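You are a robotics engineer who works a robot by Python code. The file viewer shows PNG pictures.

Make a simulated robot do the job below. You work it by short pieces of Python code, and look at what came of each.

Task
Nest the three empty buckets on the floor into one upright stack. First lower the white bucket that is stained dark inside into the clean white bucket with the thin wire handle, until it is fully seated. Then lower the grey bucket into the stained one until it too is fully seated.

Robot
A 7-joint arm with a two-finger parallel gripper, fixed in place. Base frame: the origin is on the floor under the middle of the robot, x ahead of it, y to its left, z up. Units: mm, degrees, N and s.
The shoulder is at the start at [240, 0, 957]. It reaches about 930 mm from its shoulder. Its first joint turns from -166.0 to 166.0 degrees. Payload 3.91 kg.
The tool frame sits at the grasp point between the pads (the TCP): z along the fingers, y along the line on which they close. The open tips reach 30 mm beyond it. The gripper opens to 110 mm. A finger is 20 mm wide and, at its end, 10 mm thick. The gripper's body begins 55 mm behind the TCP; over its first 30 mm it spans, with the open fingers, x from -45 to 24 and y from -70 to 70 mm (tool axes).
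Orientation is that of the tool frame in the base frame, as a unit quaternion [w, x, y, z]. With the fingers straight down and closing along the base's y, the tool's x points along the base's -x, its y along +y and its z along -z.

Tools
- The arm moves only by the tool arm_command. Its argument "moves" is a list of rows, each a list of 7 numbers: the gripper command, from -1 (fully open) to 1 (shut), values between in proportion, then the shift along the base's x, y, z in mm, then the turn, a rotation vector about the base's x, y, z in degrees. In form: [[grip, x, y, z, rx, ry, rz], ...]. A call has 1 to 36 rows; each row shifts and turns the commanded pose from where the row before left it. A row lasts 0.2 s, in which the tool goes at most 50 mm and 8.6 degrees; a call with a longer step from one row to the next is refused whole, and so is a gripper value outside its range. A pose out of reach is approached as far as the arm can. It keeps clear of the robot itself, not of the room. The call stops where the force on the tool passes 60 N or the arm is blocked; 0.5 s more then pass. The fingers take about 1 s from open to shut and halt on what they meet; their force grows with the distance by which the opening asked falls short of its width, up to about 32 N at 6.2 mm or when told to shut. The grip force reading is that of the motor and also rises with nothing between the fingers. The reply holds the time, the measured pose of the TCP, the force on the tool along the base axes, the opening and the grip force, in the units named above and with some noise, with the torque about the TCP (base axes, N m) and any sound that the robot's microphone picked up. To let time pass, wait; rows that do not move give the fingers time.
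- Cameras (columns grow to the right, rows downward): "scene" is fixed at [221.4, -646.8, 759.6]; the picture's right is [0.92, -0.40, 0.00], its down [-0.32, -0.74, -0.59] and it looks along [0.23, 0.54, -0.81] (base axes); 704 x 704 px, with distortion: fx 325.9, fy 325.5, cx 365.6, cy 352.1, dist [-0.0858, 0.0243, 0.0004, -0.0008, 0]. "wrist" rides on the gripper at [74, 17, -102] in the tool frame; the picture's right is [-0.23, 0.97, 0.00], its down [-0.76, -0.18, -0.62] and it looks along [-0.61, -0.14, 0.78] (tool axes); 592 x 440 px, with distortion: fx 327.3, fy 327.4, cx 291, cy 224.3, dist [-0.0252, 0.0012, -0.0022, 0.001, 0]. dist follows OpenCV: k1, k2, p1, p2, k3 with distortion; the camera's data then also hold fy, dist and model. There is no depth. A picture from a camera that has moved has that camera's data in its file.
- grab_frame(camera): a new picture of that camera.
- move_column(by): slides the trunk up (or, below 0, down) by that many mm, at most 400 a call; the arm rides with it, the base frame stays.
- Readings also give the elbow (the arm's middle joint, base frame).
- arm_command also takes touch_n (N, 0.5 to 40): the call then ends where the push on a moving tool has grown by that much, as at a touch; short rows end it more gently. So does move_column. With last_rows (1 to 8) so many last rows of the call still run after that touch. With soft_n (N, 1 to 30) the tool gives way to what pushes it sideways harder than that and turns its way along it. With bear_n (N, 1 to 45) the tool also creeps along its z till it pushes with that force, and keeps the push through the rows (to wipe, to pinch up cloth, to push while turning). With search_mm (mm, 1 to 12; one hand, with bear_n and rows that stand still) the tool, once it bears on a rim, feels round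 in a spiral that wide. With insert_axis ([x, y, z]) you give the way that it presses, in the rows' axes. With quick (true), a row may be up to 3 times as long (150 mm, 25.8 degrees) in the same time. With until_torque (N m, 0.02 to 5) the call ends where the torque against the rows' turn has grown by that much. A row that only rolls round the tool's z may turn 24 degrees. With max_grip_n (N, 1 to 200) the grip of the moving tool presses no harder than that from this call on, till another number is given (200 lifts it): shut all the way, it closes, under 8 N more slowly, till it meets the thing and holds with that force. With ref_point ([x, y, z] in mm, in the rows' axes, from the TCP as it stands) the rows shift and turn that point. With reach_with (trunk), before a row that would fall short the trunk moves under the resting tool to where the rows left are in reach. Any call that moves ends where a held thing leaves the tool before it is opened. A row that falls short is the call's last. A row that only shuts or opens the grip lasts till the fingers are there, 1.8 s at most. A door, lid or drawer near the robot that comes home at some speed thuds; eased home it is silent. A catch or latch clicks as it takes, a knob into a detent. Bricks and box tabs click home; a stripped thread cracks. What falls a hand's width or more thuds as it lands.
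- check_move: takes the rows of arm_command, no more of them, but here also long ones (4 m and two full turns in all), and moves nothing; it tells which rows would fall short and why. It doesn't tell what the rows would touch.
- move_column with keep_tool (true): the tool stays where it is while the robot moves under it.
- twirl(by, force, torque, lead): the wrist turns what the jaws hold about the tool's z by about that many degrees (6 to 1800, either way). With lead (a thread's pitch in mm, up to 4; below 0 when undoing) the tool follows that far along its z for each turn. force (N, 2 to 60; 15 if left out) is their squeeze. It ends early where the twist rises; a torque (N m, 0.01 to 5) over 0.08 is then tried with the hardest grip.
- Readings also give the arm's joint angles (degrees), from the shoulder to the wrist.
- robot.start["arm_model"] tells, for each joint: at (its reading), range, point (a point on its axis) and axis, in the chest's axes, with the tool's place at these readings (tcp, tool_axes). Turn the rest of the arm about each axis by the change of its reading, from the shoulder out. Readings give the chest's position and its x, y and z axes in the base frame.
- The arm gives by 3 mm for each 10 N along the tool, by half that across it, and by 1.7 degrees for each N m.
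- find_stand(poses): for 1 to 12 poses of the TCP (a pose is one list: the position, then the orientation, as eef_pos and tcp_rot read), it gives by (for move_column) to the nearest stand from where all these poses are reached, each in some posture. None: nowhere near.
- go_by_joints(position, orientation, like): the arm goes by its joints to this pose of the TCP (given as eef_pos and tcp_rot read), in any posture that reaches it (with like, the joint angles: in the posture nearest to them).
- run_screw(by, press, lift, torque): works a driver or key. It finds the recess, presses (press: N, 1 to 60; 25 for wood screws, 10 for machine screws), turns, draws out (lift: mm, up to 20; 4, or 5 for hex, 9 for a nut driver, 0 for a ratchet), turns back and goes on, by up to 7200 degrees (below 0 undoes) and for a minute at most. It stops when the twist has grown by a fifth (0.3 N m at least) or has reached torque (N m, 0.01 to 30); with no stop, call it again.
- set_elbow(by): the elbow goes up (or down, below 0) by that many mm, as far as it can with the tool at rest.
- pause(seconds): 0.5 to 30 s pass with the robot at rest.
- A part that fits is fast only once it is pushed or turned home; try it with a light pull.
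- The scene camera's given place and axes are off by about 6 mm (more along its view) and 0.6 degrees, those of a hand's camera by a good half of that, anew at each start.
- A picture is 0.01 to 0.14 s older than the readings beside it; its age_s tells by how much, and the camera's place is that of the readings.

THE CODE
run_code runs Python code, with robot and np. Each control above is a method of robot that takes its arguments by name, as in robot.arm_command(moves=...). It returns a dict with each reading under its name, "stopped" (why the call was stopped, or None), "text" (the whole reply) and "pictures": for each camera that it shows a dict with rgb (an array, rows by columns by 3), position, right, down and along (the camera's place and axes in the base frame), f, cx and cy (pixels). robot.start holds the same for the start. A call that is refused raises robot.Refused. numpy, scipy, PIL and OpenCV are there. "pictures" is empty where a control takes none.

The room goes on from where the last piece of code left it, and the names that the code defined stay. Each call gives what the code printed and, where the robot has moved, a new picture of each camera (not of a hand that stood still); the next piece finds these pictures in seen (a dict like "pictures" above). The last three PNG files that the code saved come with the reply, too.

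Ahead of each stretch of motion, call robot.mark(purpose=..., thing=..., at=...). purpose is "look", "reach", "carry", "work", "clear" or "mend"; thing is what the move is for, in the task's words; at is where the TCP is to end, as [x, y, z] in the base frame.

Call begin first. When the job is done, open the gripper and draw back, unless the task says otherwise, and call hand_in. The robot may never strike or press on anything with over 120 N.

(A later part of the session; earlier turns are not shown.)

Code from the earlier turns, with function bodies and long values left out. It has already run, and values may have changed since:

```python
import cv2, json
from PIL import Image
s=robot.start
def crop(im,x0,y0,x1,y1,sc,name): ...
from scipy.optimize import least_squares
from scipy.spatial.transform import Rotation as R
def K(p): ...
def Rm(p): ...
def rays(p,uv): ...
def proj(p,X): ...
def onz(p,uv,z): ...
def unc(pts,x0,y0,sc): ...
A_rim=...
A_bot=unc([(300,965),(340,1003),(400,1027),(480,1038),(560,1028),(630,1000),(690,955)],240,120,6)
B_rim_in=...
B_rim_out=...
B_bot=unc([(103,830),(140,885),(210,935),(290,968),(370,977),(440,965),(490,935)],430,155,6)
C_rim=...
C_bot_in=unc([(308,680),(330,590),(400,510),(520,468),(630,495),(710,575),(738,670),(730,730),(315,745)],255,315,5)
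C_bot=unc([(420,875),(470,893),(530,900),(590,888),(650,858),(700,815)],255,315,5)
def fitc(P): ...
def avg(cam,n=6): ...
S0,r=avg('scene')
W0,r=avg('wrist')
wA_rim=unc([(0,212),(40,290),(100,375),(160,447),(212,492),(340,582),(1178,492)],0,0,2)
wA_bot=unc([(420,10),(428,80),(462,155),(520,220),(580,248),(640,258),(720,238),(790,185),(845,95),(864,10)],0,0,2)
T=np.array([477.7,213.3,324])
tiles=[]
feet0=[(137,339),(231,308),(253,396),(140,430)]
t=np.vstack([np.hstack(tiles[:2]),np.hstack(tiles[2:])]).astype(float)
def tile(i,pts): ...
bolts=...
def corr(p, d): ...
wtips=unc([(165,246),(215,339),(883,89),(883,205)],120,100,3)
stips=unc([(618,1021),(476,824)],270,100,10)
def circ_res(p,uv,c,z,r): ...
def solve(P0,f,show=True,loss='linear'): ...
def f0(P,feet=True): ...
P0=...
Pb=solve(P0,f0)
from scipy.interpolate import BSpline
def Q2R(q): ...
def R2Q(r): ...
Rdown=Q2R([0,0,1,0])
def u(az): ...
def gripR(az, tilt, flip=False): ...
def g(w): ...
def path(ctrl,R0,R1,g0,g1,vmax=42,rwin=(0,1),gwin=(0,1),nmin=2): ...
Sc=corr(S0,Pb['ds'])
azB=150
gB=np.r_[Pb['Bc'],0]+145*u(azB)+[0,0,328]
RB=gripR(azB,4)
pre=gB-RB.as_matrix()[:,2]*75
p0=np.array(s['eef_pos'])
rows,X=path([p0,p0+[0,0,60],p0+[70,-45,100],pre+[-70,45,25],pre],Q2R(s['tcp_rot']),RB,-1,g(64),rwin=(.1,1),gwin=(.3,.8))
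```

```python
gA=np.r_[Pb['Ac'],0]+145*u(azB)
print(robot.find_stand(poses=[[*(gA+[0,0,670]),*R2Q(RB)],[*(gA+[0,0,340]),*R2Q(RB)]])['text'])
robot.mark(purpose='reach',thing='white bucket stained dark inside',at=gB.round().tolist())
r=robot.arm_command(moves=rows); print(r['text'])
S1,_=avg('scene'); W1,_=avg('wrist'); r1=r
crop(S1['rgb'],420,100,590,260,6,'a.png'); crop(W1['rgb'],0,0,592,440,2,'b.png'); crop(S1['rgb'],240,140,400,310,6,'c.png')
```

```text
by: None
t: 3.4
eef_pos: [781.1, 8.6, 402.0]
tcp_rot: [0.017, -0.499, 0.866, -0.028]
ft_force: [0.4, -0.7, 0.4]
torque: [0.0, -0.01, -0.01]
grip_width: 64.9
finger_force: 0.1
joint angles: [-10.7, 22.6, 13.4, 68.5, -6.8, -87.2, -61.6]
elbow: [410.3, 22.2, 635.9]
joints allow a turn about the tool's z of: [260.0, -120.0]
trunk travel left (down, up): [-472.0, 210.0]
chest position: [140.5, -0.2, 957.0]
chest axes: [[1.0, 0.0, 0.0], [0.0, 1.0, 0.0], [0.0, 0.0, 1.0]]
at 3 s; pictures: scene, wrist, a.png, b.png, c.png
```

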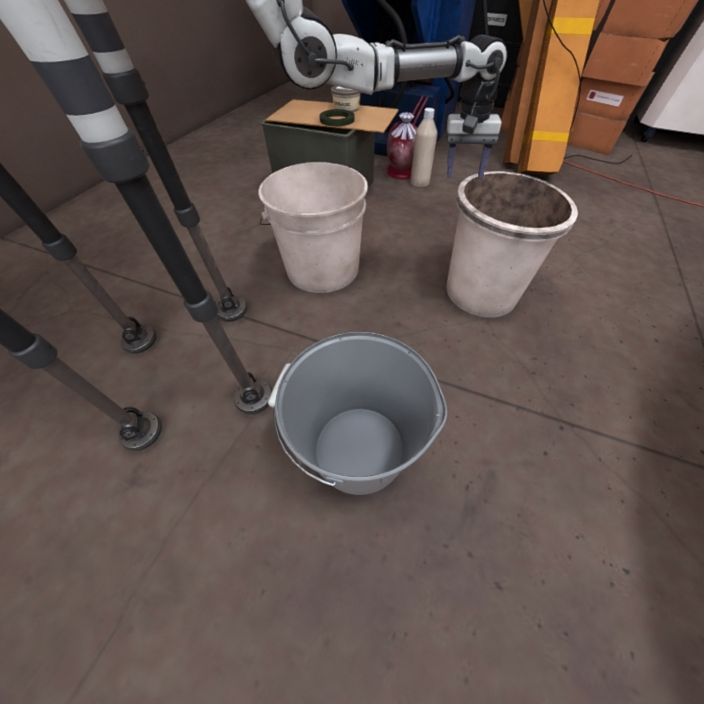

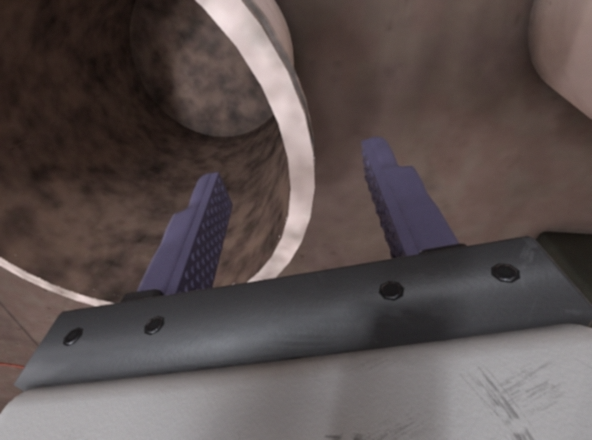

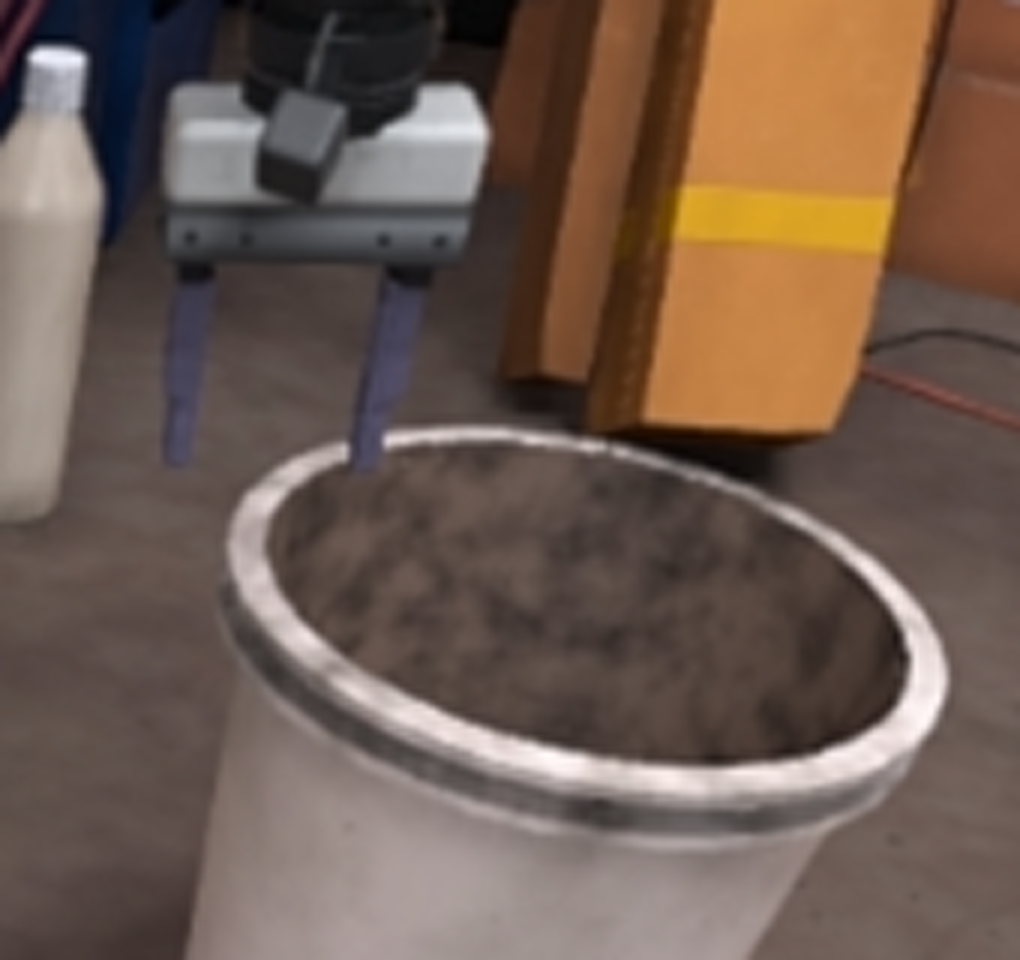

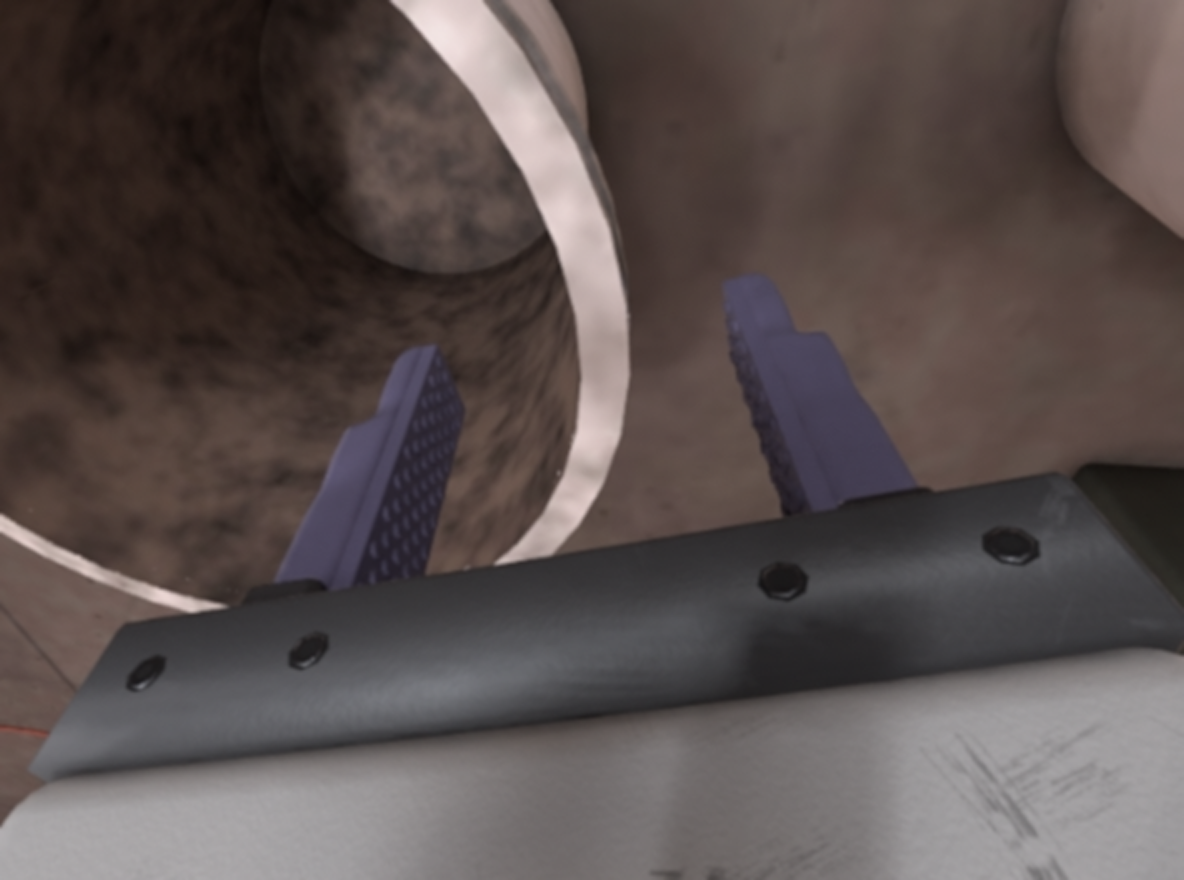

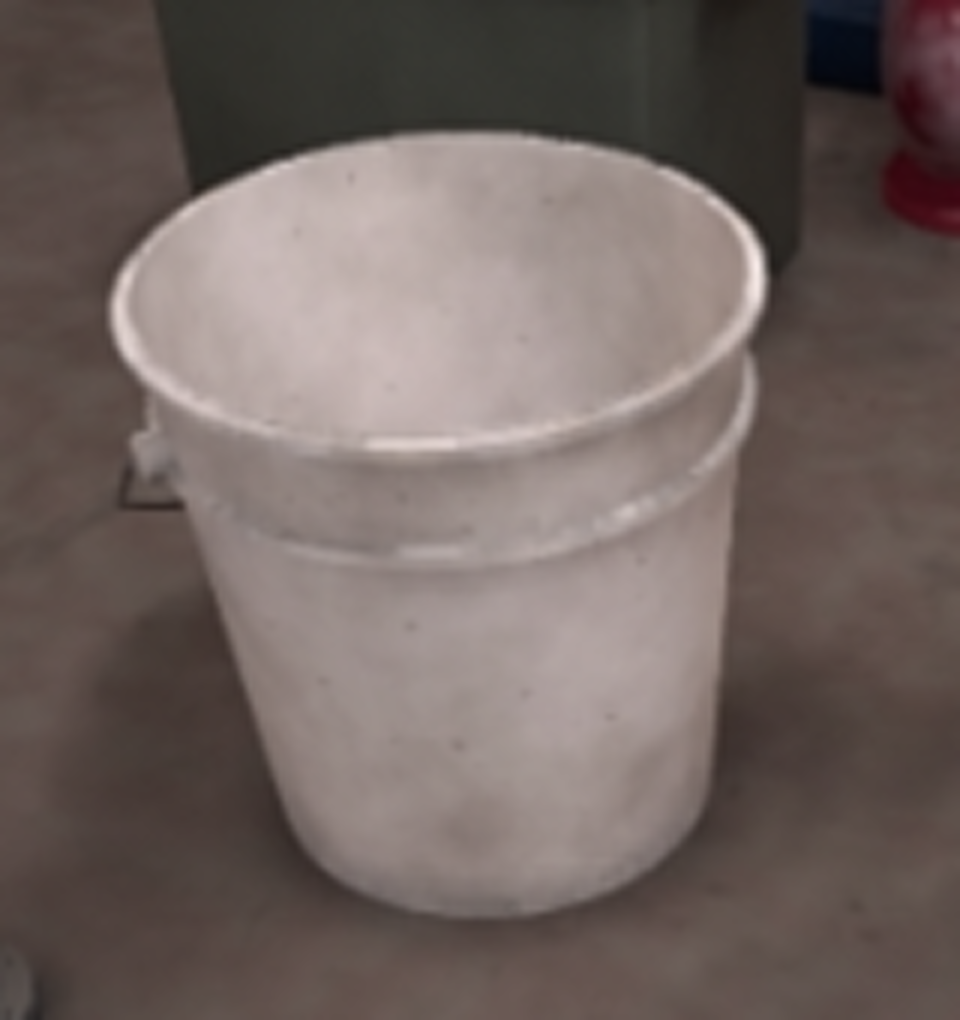

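```python
wB_in=unc([(393,3),(440,56),(480,106),(520,168),(550,232),(574,310),(580,390),(570,460),(545,515),(505,556),(4,514),(100,566),(190,596)],0,0,2)
wB_out=unc([(486,5),(530,65),(570,135),(600,205),(620,270),(630,350),(622,430),(600,492),(565,543),(2,534),(90,579),(180,610)],0,0,2)
wB_bi=unc([(263,60),(272,140),(310,208),(370,255),(440,273),(500,263),(540,238)],0,0,2)
wB_bo=unc([(553,8),(575,55),(585,100)],0,0,2)
wA_bo=unc([(1067,10),(1058,70),(1065,125)],0,0,2)
stips1=unc([(177,466),(364,470)],420,100,6)
T1=np.array(r1['eef_pos']); R1=Q2R(r1['tcp_rot'])
def f1(P):
    o=f0(P); Sc=corr(S0,P['ds']); Wc=corr(W1,P['dw']+np.r_[0,0,0,P['e1']])
    o['e1']=P['e1']/.1
    o['wBi']=circ_res(Wc,wB_in,P['Bc'],P['Bh'],P['Bri'])/1
    o['wBo']=circ_res(Wc,wB_out,P['Bc'],P['Bh'],P['Bro']-1.5)/1
    o['wBbi']=circ_res(Wc,wB_bi,P['Bc'],8,P['Brbi'])/1.5
    o['wBbo']=circ_res(Wc,wB_bo,P['Bc'],3,P['Brb'])/1.5
    o['wAbo']=circ_res(Wc,wA_bo,P['Ac'],3,P['Arb'])/1.5
    o['st1']=(proj(Sc,T1+R1.apply([[9,37,30],[9,-37,30]]))-stips1)/.5
    return o
P1=solve({**Pb,'e1':np.zeros(3),'Brbi':110},f1)
gA=np.r_[P1['Ac'],0]+145*u(azB)
for z in (340,450,550,600,650,670):
    print(z,robot.find_stand(poses=[[*(gA+[0,0,z]),*R2Q(RB)]])['text'],robot.find_stand(poses=[[gB[0],gB[1],z,*R2Q(RB)]])['text'])
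```

```text
ds [ 4.08  2.78 15.09 -0.18  0.66 -0.23] +- [1.6  2.02 1.93 0.11 0.09 0.07]
dw [-1.48  0.57 -1.4   0.05 -0.44  0.11] +- [0.57 0.54 0.73 0.14 0.17 0.18]
Ac [459.51 248.47] +- [0.78 0.67]
Ah 296.61 +- 0.63
Ar 148.4 +- 0.57
Arb 126.4 +- 1.04
Arbi 120.34 +- 0.51
Bc [910.85 -64.73] +- [0.93 0.84]
Bh 330.6 +- 0.82
Bri 136.03 +- 0.52
Bro 153.02 +- 0.57
Brb 119.41 +- 1.12
Cc [ 327.94 -396.85] +- [1.27 1.59]
Ch 257.19 +- 2.17
Cr 139.68 +- 0.59
Crb 104.04 +- 0.88
Crbi 100.24 +- 0.49
ft [-150.7   155.72  129.14  166.97   21.83   39.96   17.81  -60.07] +- [2.12 0.63 1.39 0.67 1.77 0.31 1.04 0.53]
e1 [0.07 0.06 0.06] +- [0.09 0.09 0.1 ]
Brbi 115.37 +- 1.14
{'ps': 1.05, 'pw': 0.68, 'stips': 0.69, 'wtips': 0.37, 'Ar': 0.77, 'Ab': 0.36, 'wAr': 0.37, 'wAb': 0.7, 'Bi': 0.94, 'Bo': 0.82, 'Bb': 0.67, 'Cr': 0.83, 'Cb': 0.37, 'Cbi': 0.65, 'f0': 0.46, 'f1': 0.49, 'f2': 0.38, 'f3': 0.34, 'e1': 0.62, 'wBi': 0.58, 'wBo': 0.38, 'wBbi': 0.58, 'wBbo': 1.28, 'wAbo': 0.39, 'st1': 1.28}
340 by: 0.0 by: -200.0
450 by: 0.0 by: -100.0
550 by: 100.0 by: 0.0
600 by: 100.0 by: 0.0
650 by: -200.0 by: 0.0
670 by: -200.0 by: 0.0
at 3 s; pictures: scene, wrist
```

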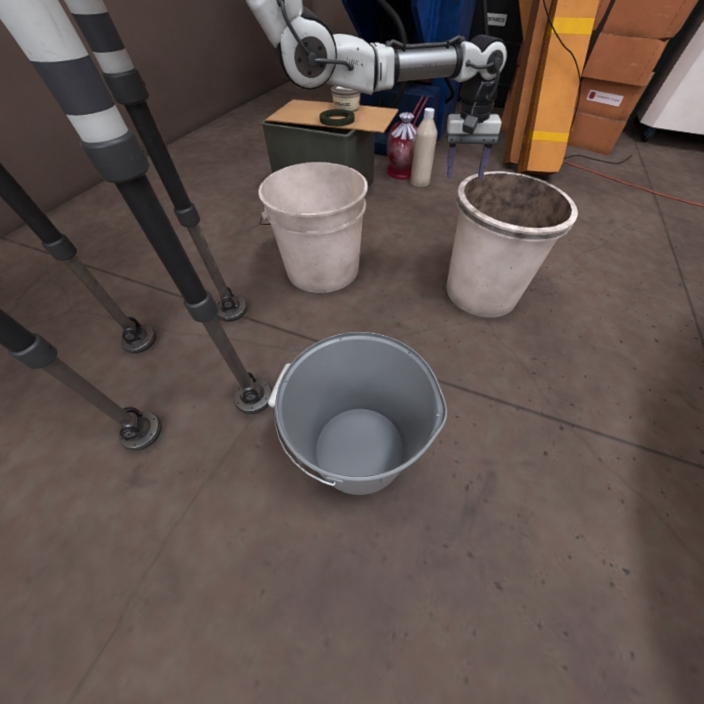

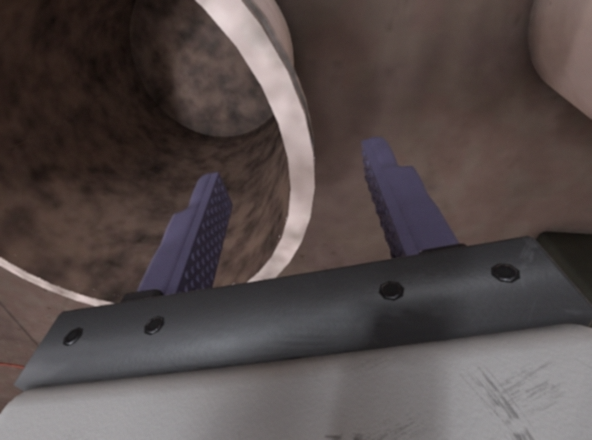

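```python
gB=np.r_[P1['Bc'],0]+144.5*u(azB)+[0,0,326]
chk=[[g(64),*(gB-T1),0,0,0],[1,0,0,135,0,0,0],[1,*(gA-gB)[:2],0,0,0,0],[1,0,0,-130,0,0,0]]
c=robot.check_move(moves=chk)['text']; print(c)
if 'every row is in reach' in c:
    rows,X=path([T1,gB],R1,RB,g(64),g(40),vmax=25,gwin=(0.3,1))
    robot.mark(purpose='reach',thing='white bucket stained dark inside',at=gB.round().tolist())
    r=robot.arm_command(moves=rows); print(r['text'])
    W2=r['pictures'].get('wrist')
    if not r['stopped'] and np.linalg.norm(r['ft_force'])<3:
        r=robot.arm_command(moves=[[1,0,0,0,0,0,0]]); print(r['text'])
    S2,_=avg('scene',4); W2,_=avg('wrist',3); r2=r
    crop(S2['rgb'],420,120,590,330,5,'a.png'); crop(W2['rgb'],0,0,592,440,2,'b.png')
```

```text
every row is in reach
t: 4.7
eef_pos: [786.0, 7.7, 326.8]
tcp_rot: [0.017, -0.498, 0.866, -0.03]
ft_force: [0.0, -0.6, -0.3]
torque: [0.01, 0.01, 0.03]
grip_width: 40.3
finger_force: 0.1
joint angles: [-8.5, 26.9, 12.9, 49.8, -7.9, -72.8, -60.9]
elbow: [435.4, 17.4, 650.4]
joints allow a turn about the tool's z of: [250.0, -120.0]
trunk travel left (down, up): [-472.0, 210.0]
chest position: [140.5, -0.2, 957.0]
chest axes: [[1.0, 0.0, 0.0], [0.0, 1.0, 0.0], [0.0, 0.0, 1.0]]
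t: 5.7
eef_pos: [785.6, 8.8, 325.5]
tcp_rot: [0.017, -0.498, 0.867, -0.027]
ft_force: [0.1, 0.9, -0.7]
mean force: [-0.58, 0.26, -0.15]
torque: [0.05, 0.07, -0.06]
grip_width: 19.2
finger_force: 32.4
joint angles: [-8.5, 27.0, 12.9, 49.5, -7.8, -72.7, -60.9]
elbow: [432.1, 19.8, 650.5]
joints allow a turn about the tool's z of: [250.0, -120.0]
trunk travel left (down, up): [-472.0, 210.0]
chest position: [140.5, -0.2, 957.0]
chest axes: [[1.0, 0.0, 0.0], [0.0, 1.0, 0.0], [0.0, 0.0, 1.0]]
at 6 s; pictures: scene, wrist, a.png, b.png
```

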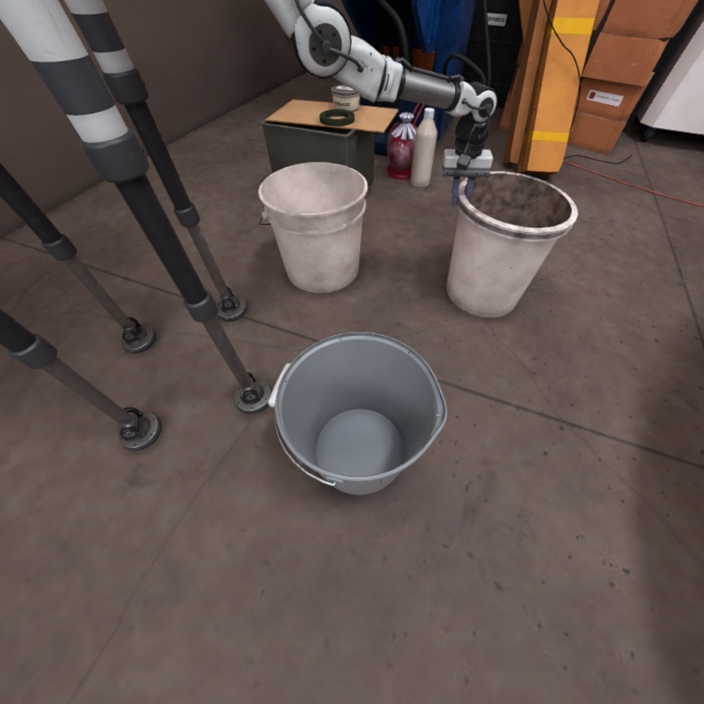

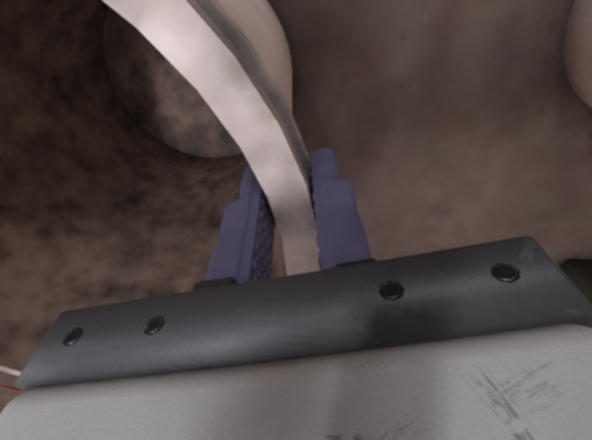

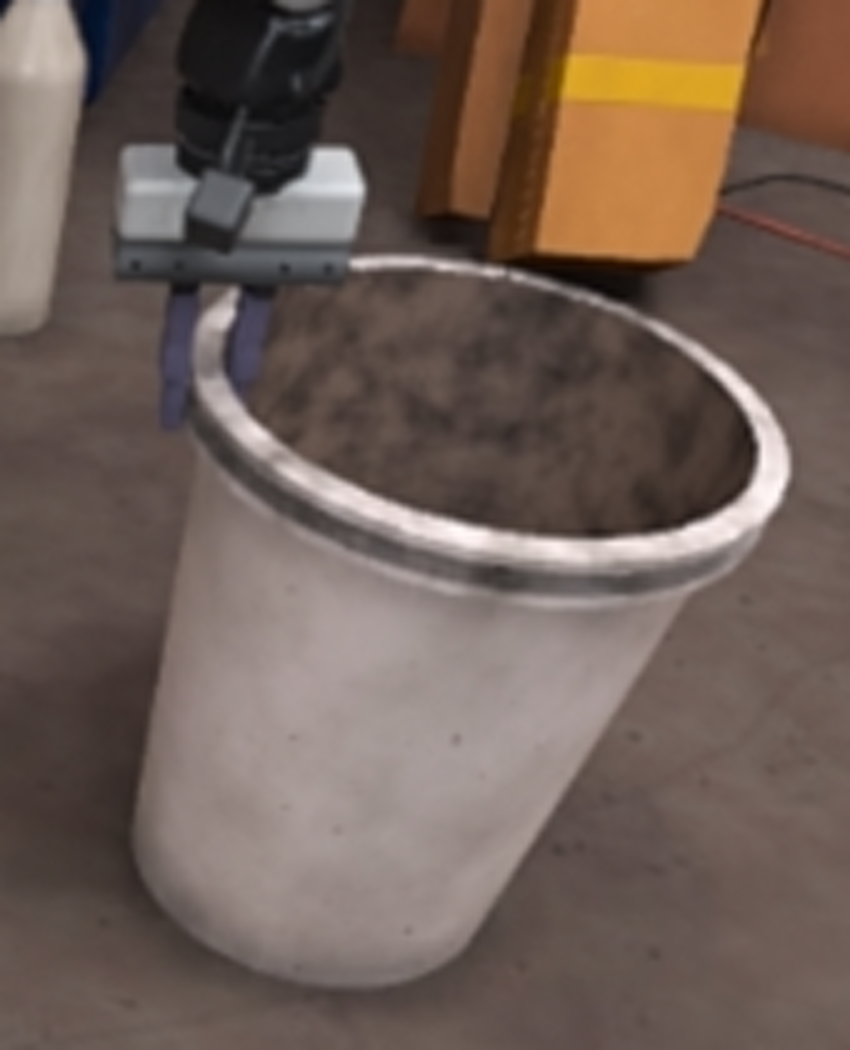

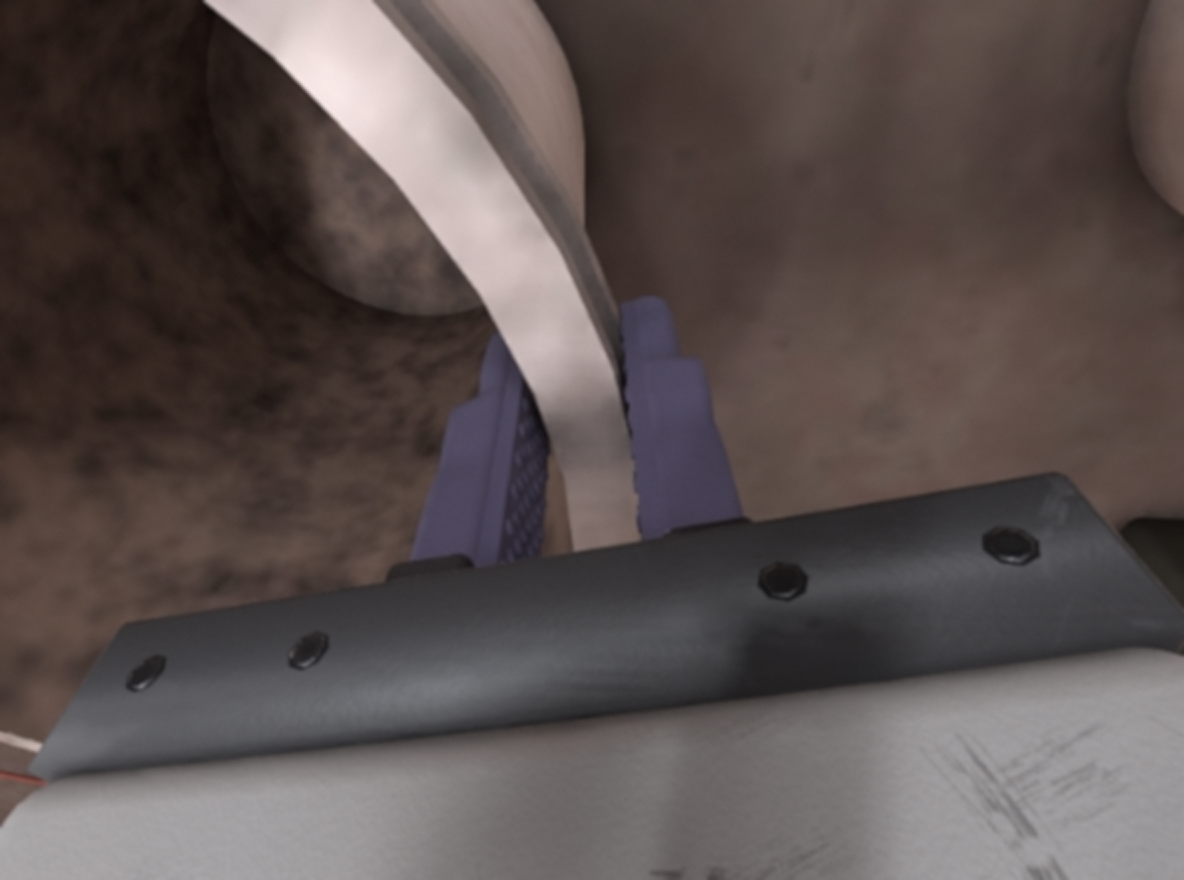

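```python
robot.mark(purpose='carry',thing='white bucket stained dark inside',at=[round(gA[0]),round(gA[1]),340])
r=robot.move_column(by=70); print(r['text']); r3=r
S3,_=avg('scene',3); W3,_=avg('wrist',2)
crop(S3['rgb'],420,90,620,330,5,'a.png'); crop(W3['rgb'],0,0,592,440,2,'b.png')
```

```text
t: 7.4
eef_pos: [785.2, 8.2, 395.8]
tcp_rot: [0.015, -0.5, 0.865, -0.029]
ft_force: [0.0, 0.6, -9.2]
torque: [0.44, 0.92, 0.0]
grip_width: 20.7
finger_force: 31.5
joint angles: [-9.5, 27.2, 14.7, 49.0, -8.9, -72.3, -61.4]
elbow: [430.5, 25.8, 723.1]
trunk travel left (down, up): [-542.0, 140.0]
chest position: [140.0, -0.1, 1029.8]
chest axes: [[1.0, 0.0, -0.0009], [0.0, 1.0, 0.0001], [0.0009, -0.0001, 1.0]]
at 7 s; pictures: scene, wrist, a.png, b.png
```

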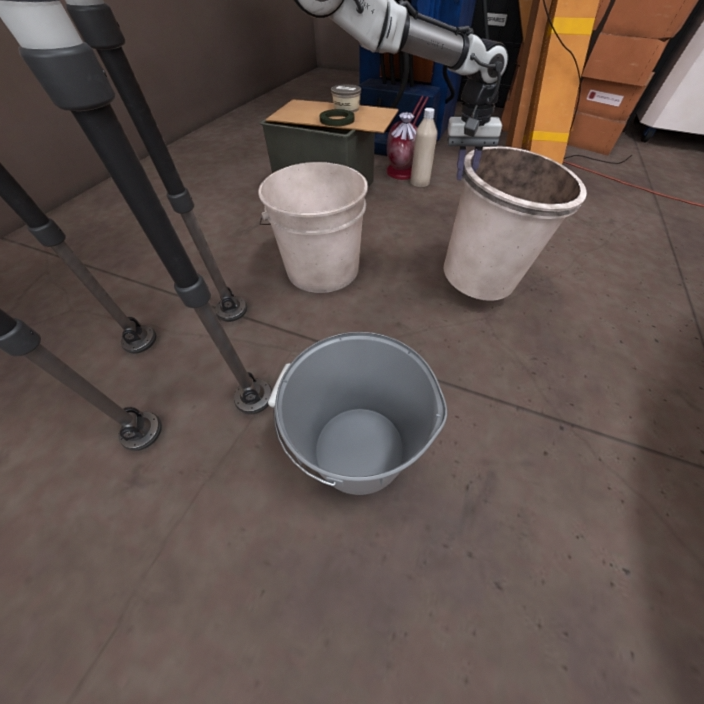

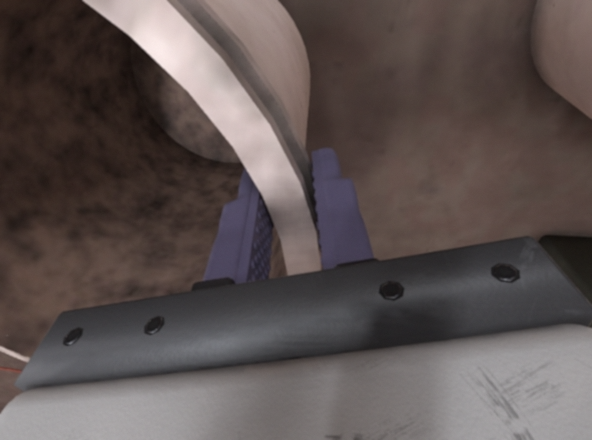

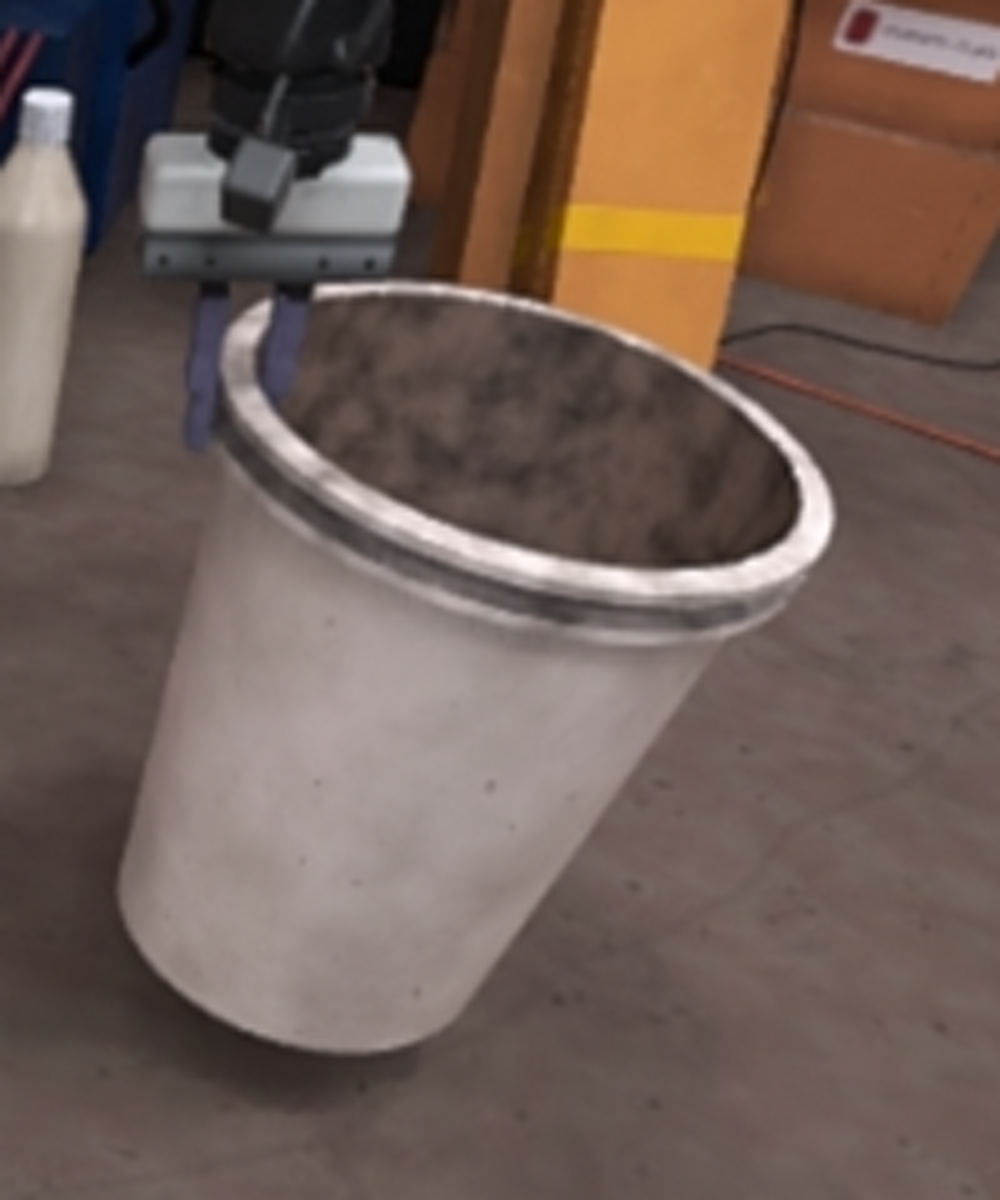

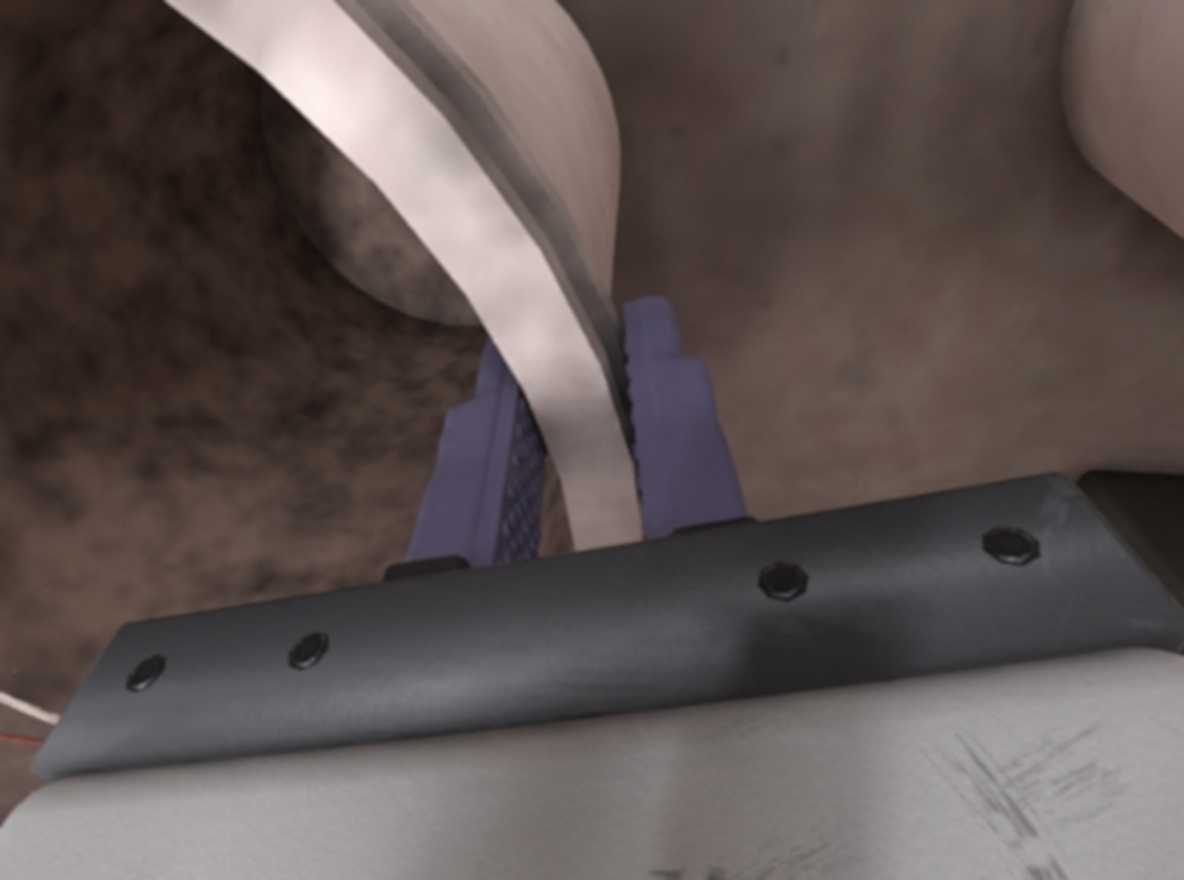

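```python
def incam(p,c,rv):
    # camera expressed in bucket frame (origin rim centre)
    Rb=R.from_rotvec(np.radians([rv[0],rv[1],0])).inv(); q=dict(p)
    q['position']=Rb.apply(p['position']-c)
    for k in('right','down','along'): q[k]=Rb.apply(p[k])
    return q
def fitpose(obs,c0,rv0=(0,0),H=330):
    def f(P): return {str(i):circ_res(incam(p,P['c'],P['rv']),uv,np.zeros(2),z,rr)/sg for i,(p,uv,z,rr,sg) in enumerate(obs)}
    P=solve(dict(c=c0,rv=np.array(rv0)+.01),f)
    P['bot']=P['c']+R.from_rotvec(np.radians([*P['rv'],0])).apply([0,0,-H]); print('bottom centre',P['bot'].round(1))
    return P
PP=P1
Sc=corr(S0,PP['ds']); H=PP['Bh']
def obsB(si,so,sb,W,wi,wo,wbi,wbo):
    Wc=corr(W,PP['dw'])
    L=[(Sc,si,0,PP['Bri'],.5),(Sc,so,-1,PP['Bro'],.5),(Sc,sb,3-H,PP['Brb'],.5),(Wc,wi,0,PP['Bri'],2),(Wc,wo,0,PP['Bro']-1.5,2),(Wc,wbi,8-H,PP['Brbi'],1.5),(Wc,wbo,3-H,PP['Brb'],1.5)]
    return [l for l in L if l[1] is not None]
a=lambda p:unc(p,420,90,5); b=lambda p:unc(p,0,0,2)
pose3=fitpose(obsB(a([(400,294),(500,306),(620,345),(720,397),(780,455),(800,510),(760,555),(680,568),(560,555),(440,518),(340,464),(280,408)]),
 a([(400,281),(520,295),(640,338),(760,410),(825,485),(825,548),(760,590),(660,598),(540,578),(420,537),(300,470),(235,405),(222,350)]),
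 a([(125,920),(165,975),(230,1020),(300,1047),(360,1053),(420,1042)]),W3,
 b([(170,3),(260,73),(320,127),(375,182),(465,296),(520,380),(560,475),(575,545),(5,694),(55,716)]),
 b([(335,3),(390,62),(450,125),(540,250),(590,345),(632,460)]),
 b([(263,110),(283,200),(330,270),(400,312),(465,326)]),b([(560,5),(595,58),(617,120)])),[910,-65,385],(2,4))
print(np.r_[pose3['rv'],0]@u(60),np.r_[pose3['rv'],0]@u(150))
```

```text
c [913.23 -57.91 390.91] +- [0.31 0.51 0.37]
rv [2.8  2.45] +- [0.12 0.09]
{'0': 1.68, '1': 0.88, '2': 0.41, '3': 0.54, '4': 0.43, '5': 0.95, '6': 1.73}
bottom centre [899.1 -41.8  61.6]
3.5219132146154943 -1.1957629363718925
at 7 s; pictures: none, as the robot has not moved
```

```python
r=robot.move_column(by=138); print(r['text'])
T=np.array(r['eef_pos']); Rn=Q2R(r['tcp_rot'])
Rc=R.from_rotvec(np.radians(-4*u(60)+0.8*u(150)))
off=Rc.apply(pose3['c']-np.array(r3['eef_pos']))
tgt=np.r_[PP['Ac']-off[:2],663]; print(tgt)
rows,X=path([T,T+[-10,10,80],T+[-110,110,150],tgt+[130,-30,12],tgt],Rn,Rc*Rn,1,1,vmax=36)
print(X.round())
c=robot.check_move(moves=rows)['text']; print(c)
if not r['stopped'] and r['grip_width']<23 and 'every row is in reach' in c:
    r=robot.arm_command(moves=rows); print(r['text']); r4=r
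    S4,_=avg('scene',3); W4,_=avg('wrist',2)
    crop(S4['rgb'],210,0,410,240,5,'a.png'); crop(W4['rgb'],0,0,592,440,2,'b.png')
```

```text
t: 9.7
eef_pos: [784.3, 8.1, 534.1]
tcp_rot: [0.014, -0.499, 0.866, -0.03]
ft_force: [0.0, 0.0, -9.0]
torque: [0.48, 1.0, 0.0]
grip_width: 20.7
finger_force: 32.0
joint angles: [-9.4, 27.2, 14.5, 48.6, -9.0, -72.0, -61.1]
elbow: [435.1, 20.8, 863.4]
trunk travel left (down, up): [-684.0, -2.0]
chest position: [140.4, -0.9, 1169.4]
chest axes: [[1.0, 0.0, -0.0007], [0.0, 1.0, 0.0], [0.0007, 0.0, 1.0]]
[331.48946308 314.58029984 663.        ]
[[784.   8. 534.]
 [784.   9. 537.]
 [782.  10. 546.]
 [779.  13. 561.]
 [772.  20. 580.]
 [760.  32. 602.]
 [741.  50. 623.]
 [718.  71. 640.]
 [693.  94. 651.]
 [667. 117. 660.]
 [641. 139. 665.]
 [613. 162. 669.]
 [586. 184. 672.]
 [557. 205. 673.]
 [528. 225. 674.]
 [498. 245. 674.]
 [467. 262. 673.]
 [436. 278. 671.]
 [405. 291. 669.]
 [379. 301. 667.]
 [358. 308. 665.]
 [343. 312. 664.]
 [334. 314. 663.]
 [331. 315. 663.]]
every row is in reach
t: 15.3
eef_pos: [331.4, 315.8, 664.5]
tcp_rot: [0.029, -0.501, 0.862, -0.065]
ft_force: [-0.2, 0.5, -8.0]
torque: [0.49, 0.98, -0.01]
grip_width: 23.4
finger_force: 31.7
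joint angles: [-48.7, -9.5, -26.1, 113.5, -12.4, -107.4, 10.9]
elbow: [212.7, -11.5, 808.6]
joints allow a turn about the tool's z of: [160.0, -190.0]
trunk travel left (down, up): [-684.0, -2.0]
chest position: [140.2, -0.7, 1169.4]
chest axes: [[1.0, 0.0, -0.0004], [0.0, 1.0, -0.0002], [0.0004, 0.0002, 1.0]]
at 15 s; pictures: scene, wrist, a.png, b.png
```

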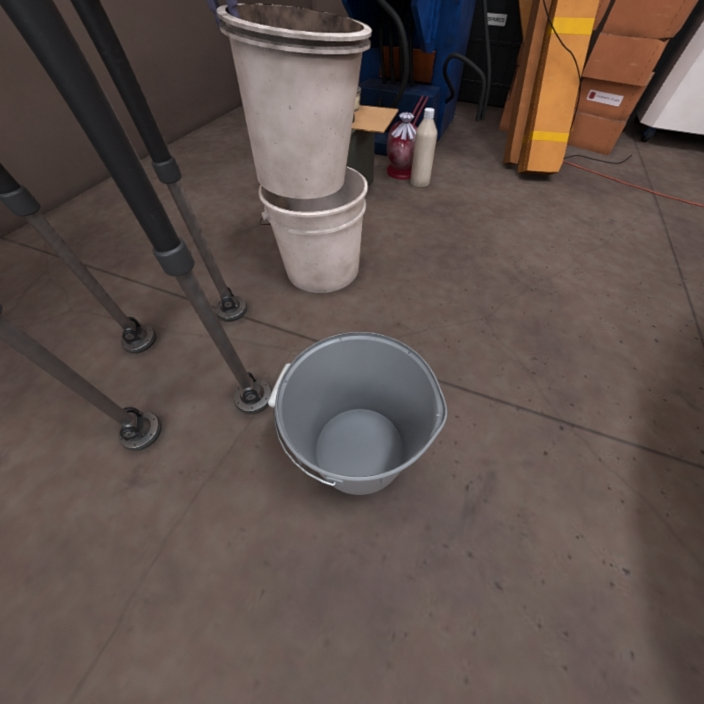

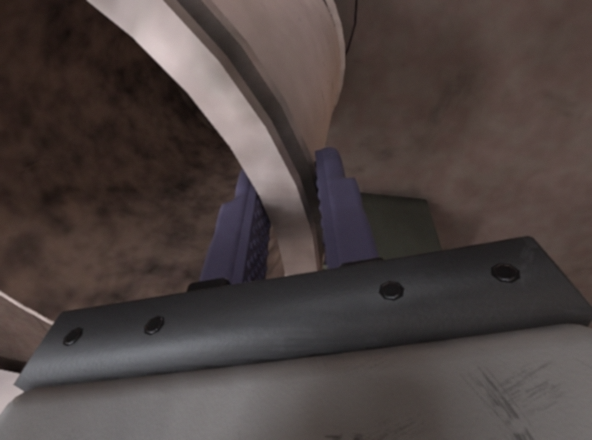

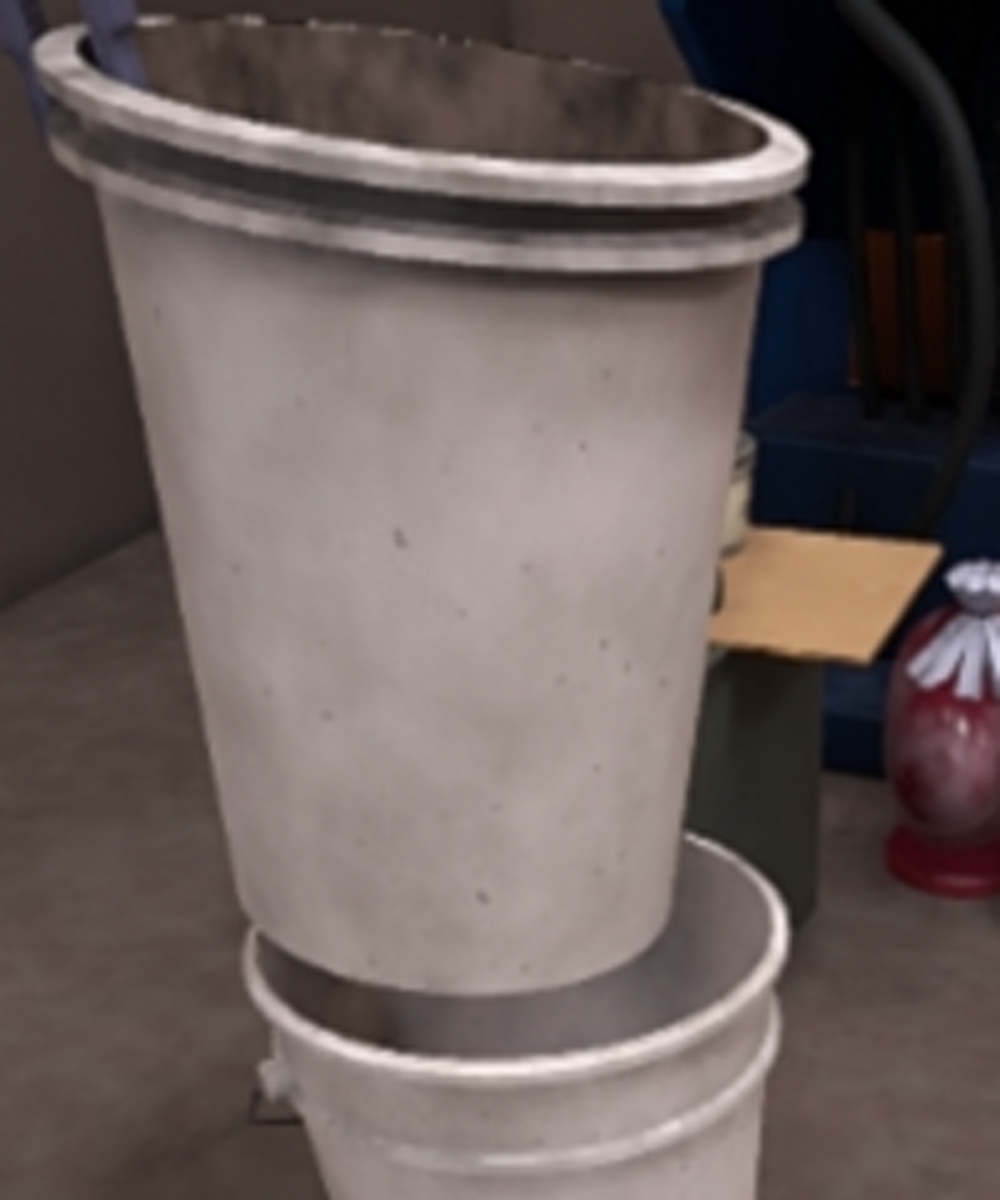

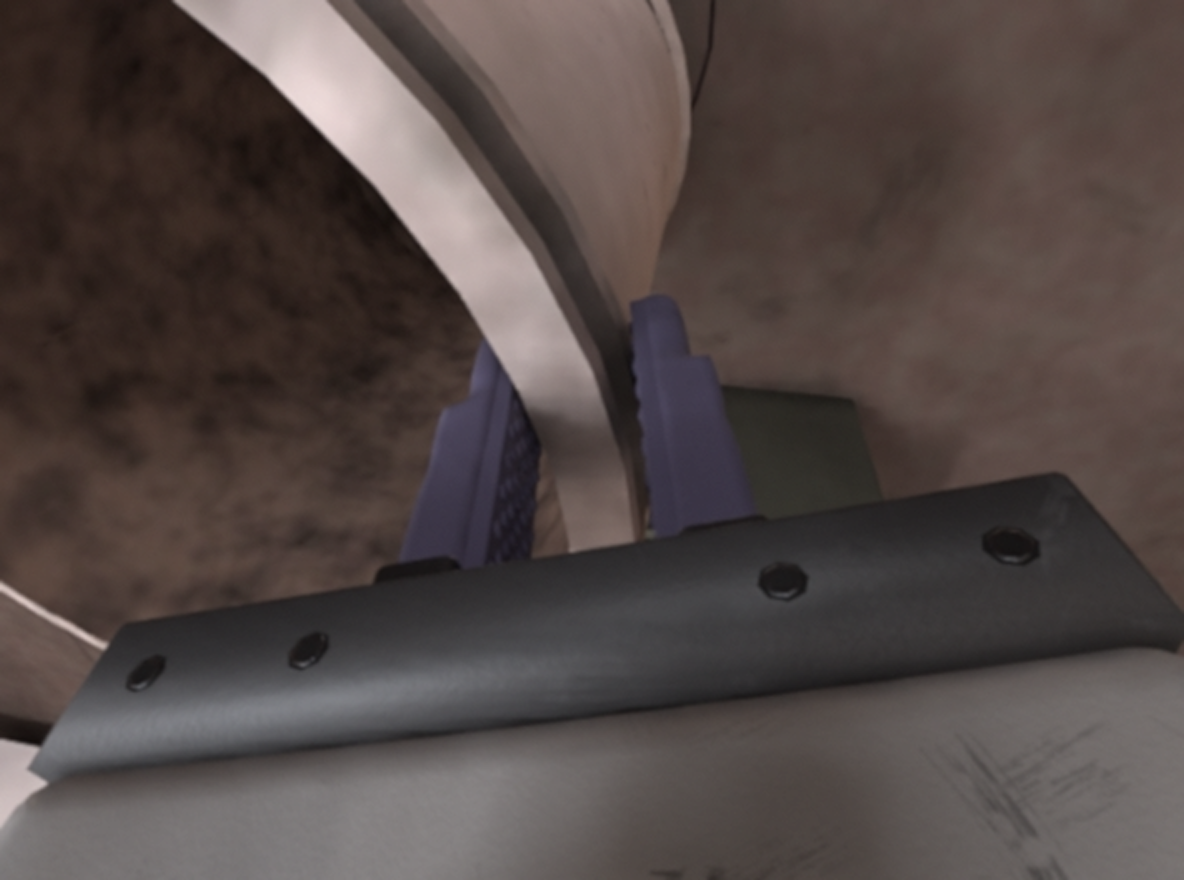

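```python
a=lambda p:unc(p,210,0,5)
pose4=fitpose(obsB(a([(80,50),(130,85),(250,120),(400,147),(550,161),(680,162),(750,152),(765,132),(700,97),(580,66),(440,40),(250,20)]),
 a([(35,55),(100,103),(250,142),(400,168),(550,184),(700,186),(780,173),(807,152)]),
 a([(255,922),(300,958),(370,984),(470,996),(560,986),(620,963),(660,935)]),W4,
 b([(177,3),(267,76),(320,128),(375,186),(460,294),(515,385),(555,475),(568,545),(5,584),(100,640)]),
 b([(328,3),(385,62),(440,125),(530,250),(590,365),(625,470)]),
 None,b([(650,5),(672,60),(685,130)])),[460,250,655],(2,4))
print(np.r_[pose4['rv'],0]@u(60),np.r_[pose4['rv'],0]@u(150))
Wc=corr(W4,PP['dw']); P=onz(Wc,b([(668,5),(686,60),(692,110)]),297); print(np.linalg.norm(P[:,:2]-PP['Ac'],axis=1))
# lower flange underside, wall radius there
q=incam(Sc,pose4['c'],pose4['rv'])
for z in (-24,-27,-30,-33): print(z,fitc(onz(q,a([(60,163),(150,205),(300,243),(450,264),(600,273),(720,267),(790,247)]),z)))
def silr(q,uv):
    d=rays(q,uv); o=q['position']; t=-(d[:,:2]@o[:2])/(d[:,:2]**2).sum(1); X=o+d*t[:,None]
    return np.c_[np.linalg.norm(X[:,:2],axis=1),X[:,2]].round(1)
print(silr(q,a([(98,195),(165,540),(238,890),(760,272),(718,580),(673,895)])))
```

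```text
c [464.55 248.1  648.98] +- [0.27 0.7  0.23]
rv [2.63 5.48] +- [0.1  0.08]
{'0': 1.26, '1': 1.54, '2': 0.89, '3': 0.57, '4': 0.46, '5': 0.59}
bottom centre [433.1 263.2 320.8]
6.060349711070841 0.4614664749734582
[151.74374018 152.51480038 152.88663937]
-24 (array([ -4.9, -19.5]), np.float64(148.4), np.float64(0.92))
-27 (array([ 0.3, -0.7]), np.float64(151.6), np.float64(0.94))
-30 (array([ 5.6, 18.1]), np.float64(154.8), np.float64(0.96))
-33 (array([10.8, 36.8]), np.float64(158.0), np.float64(0.98))
[[ 137.6  -40.5]
 [ 131.2 -162.3]
 [ 119.2 -328.8]
 [ 136.5  -42.6]
 [ 129.  -163.7]
 [ 118.  -323.2]]
at 15 s; pictures: none, as the robot has not moved
```

```python
T=np.array(r4['eef_pos']); Rn=Q2R(r4['tcp_rot'])
d=23*u(-30)-1*u(60)
rows,X=path([T,T+d*.9+[0,0,-3],T+d+[0,0,-20],T+d+[0,0,-60]],Rn,Rn,1,1,vmax=16); print(X.round())
r=robot.arm_command(moves=rows); print(r['text'])
S5,_=avg('scene',2); crop(S5['rgb'],210,0,410,240,4,'c.png')
if not r['stopped'] and r['ft_force'][2]<-7 and np.hypot(*r['torque'][:2])>0.95 and r['grip_width']<24.5:
    r=robot.move_column(by=-140); print(r['text'])
r5=r
S5,_=avg('scene',3); W5,_=avg('wrist',2)
crop(S5['rgb'],210,70,410,310,5,'a.png'); crop(W5['rgb'],0,0,592,440,2,'b.png')
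```

```text
[[331. 316. 664.]
 [336. 313. 663.]
 [345. 307. 655.]
 [349. 304. 640.]
 [351. 304. 624.]
 [351. 303. 610.]
 [351. 303. 604.]]
t: 17.0
eef_pos: [353.0, 302.4, 603.8]
tcp_rot: [0.028, -0.499, 0.864, -0.065]
ft_force: [0.4, -0.2, -7.9]
torque: [0.44, 0.98, -0.03]
grip_width: 23.5
finger_force: 32.6
joint angles: [-50.3, -11.2, -20.2, 105.6, -11.8, -97.2, 8.8]
elbow: [206.6, -20.5, 809.0]
joints allow a turn about the tool's z of: [160.0, -180.0]
trunk travel left (down, up): [-684.0, -2.0]
chest position: [140.2, -0.7, 1169.7]
chest axes: [[1.0, 0.0, -0.0004], [0.0, 1.0, -0.0002], [0.0004, 0.0002, 1.0]]
t: 19.2
eef_pos: [352.1, 302.7, 465.4]
tcp_rot: [0.03, -0.503, 0.862, -0.065]
ft_force: [-2.5, 1.0, -7.1]
torque: [0.48, 0.91, 0.08]
grip_width: 23.3
finger_force: 31.7
joint angles: [-50.2, -11.3, -20.5, 105.8, -11.9, -97.2, 8.6]
elbow: [203.9, -18.9, 671.5]
trunk travel left (down, up): [-544.0, 138.0]
chest position: [139.7, 0.4, 1030.0]
chest axes: [[1.0, 0.0, -0.0002], [0.0, 1.0, -0.0002], [0.0002, 0.0002, 1.0]]
at 19 s; pictures: scene, wrist, c.png, a.png, b.png
```

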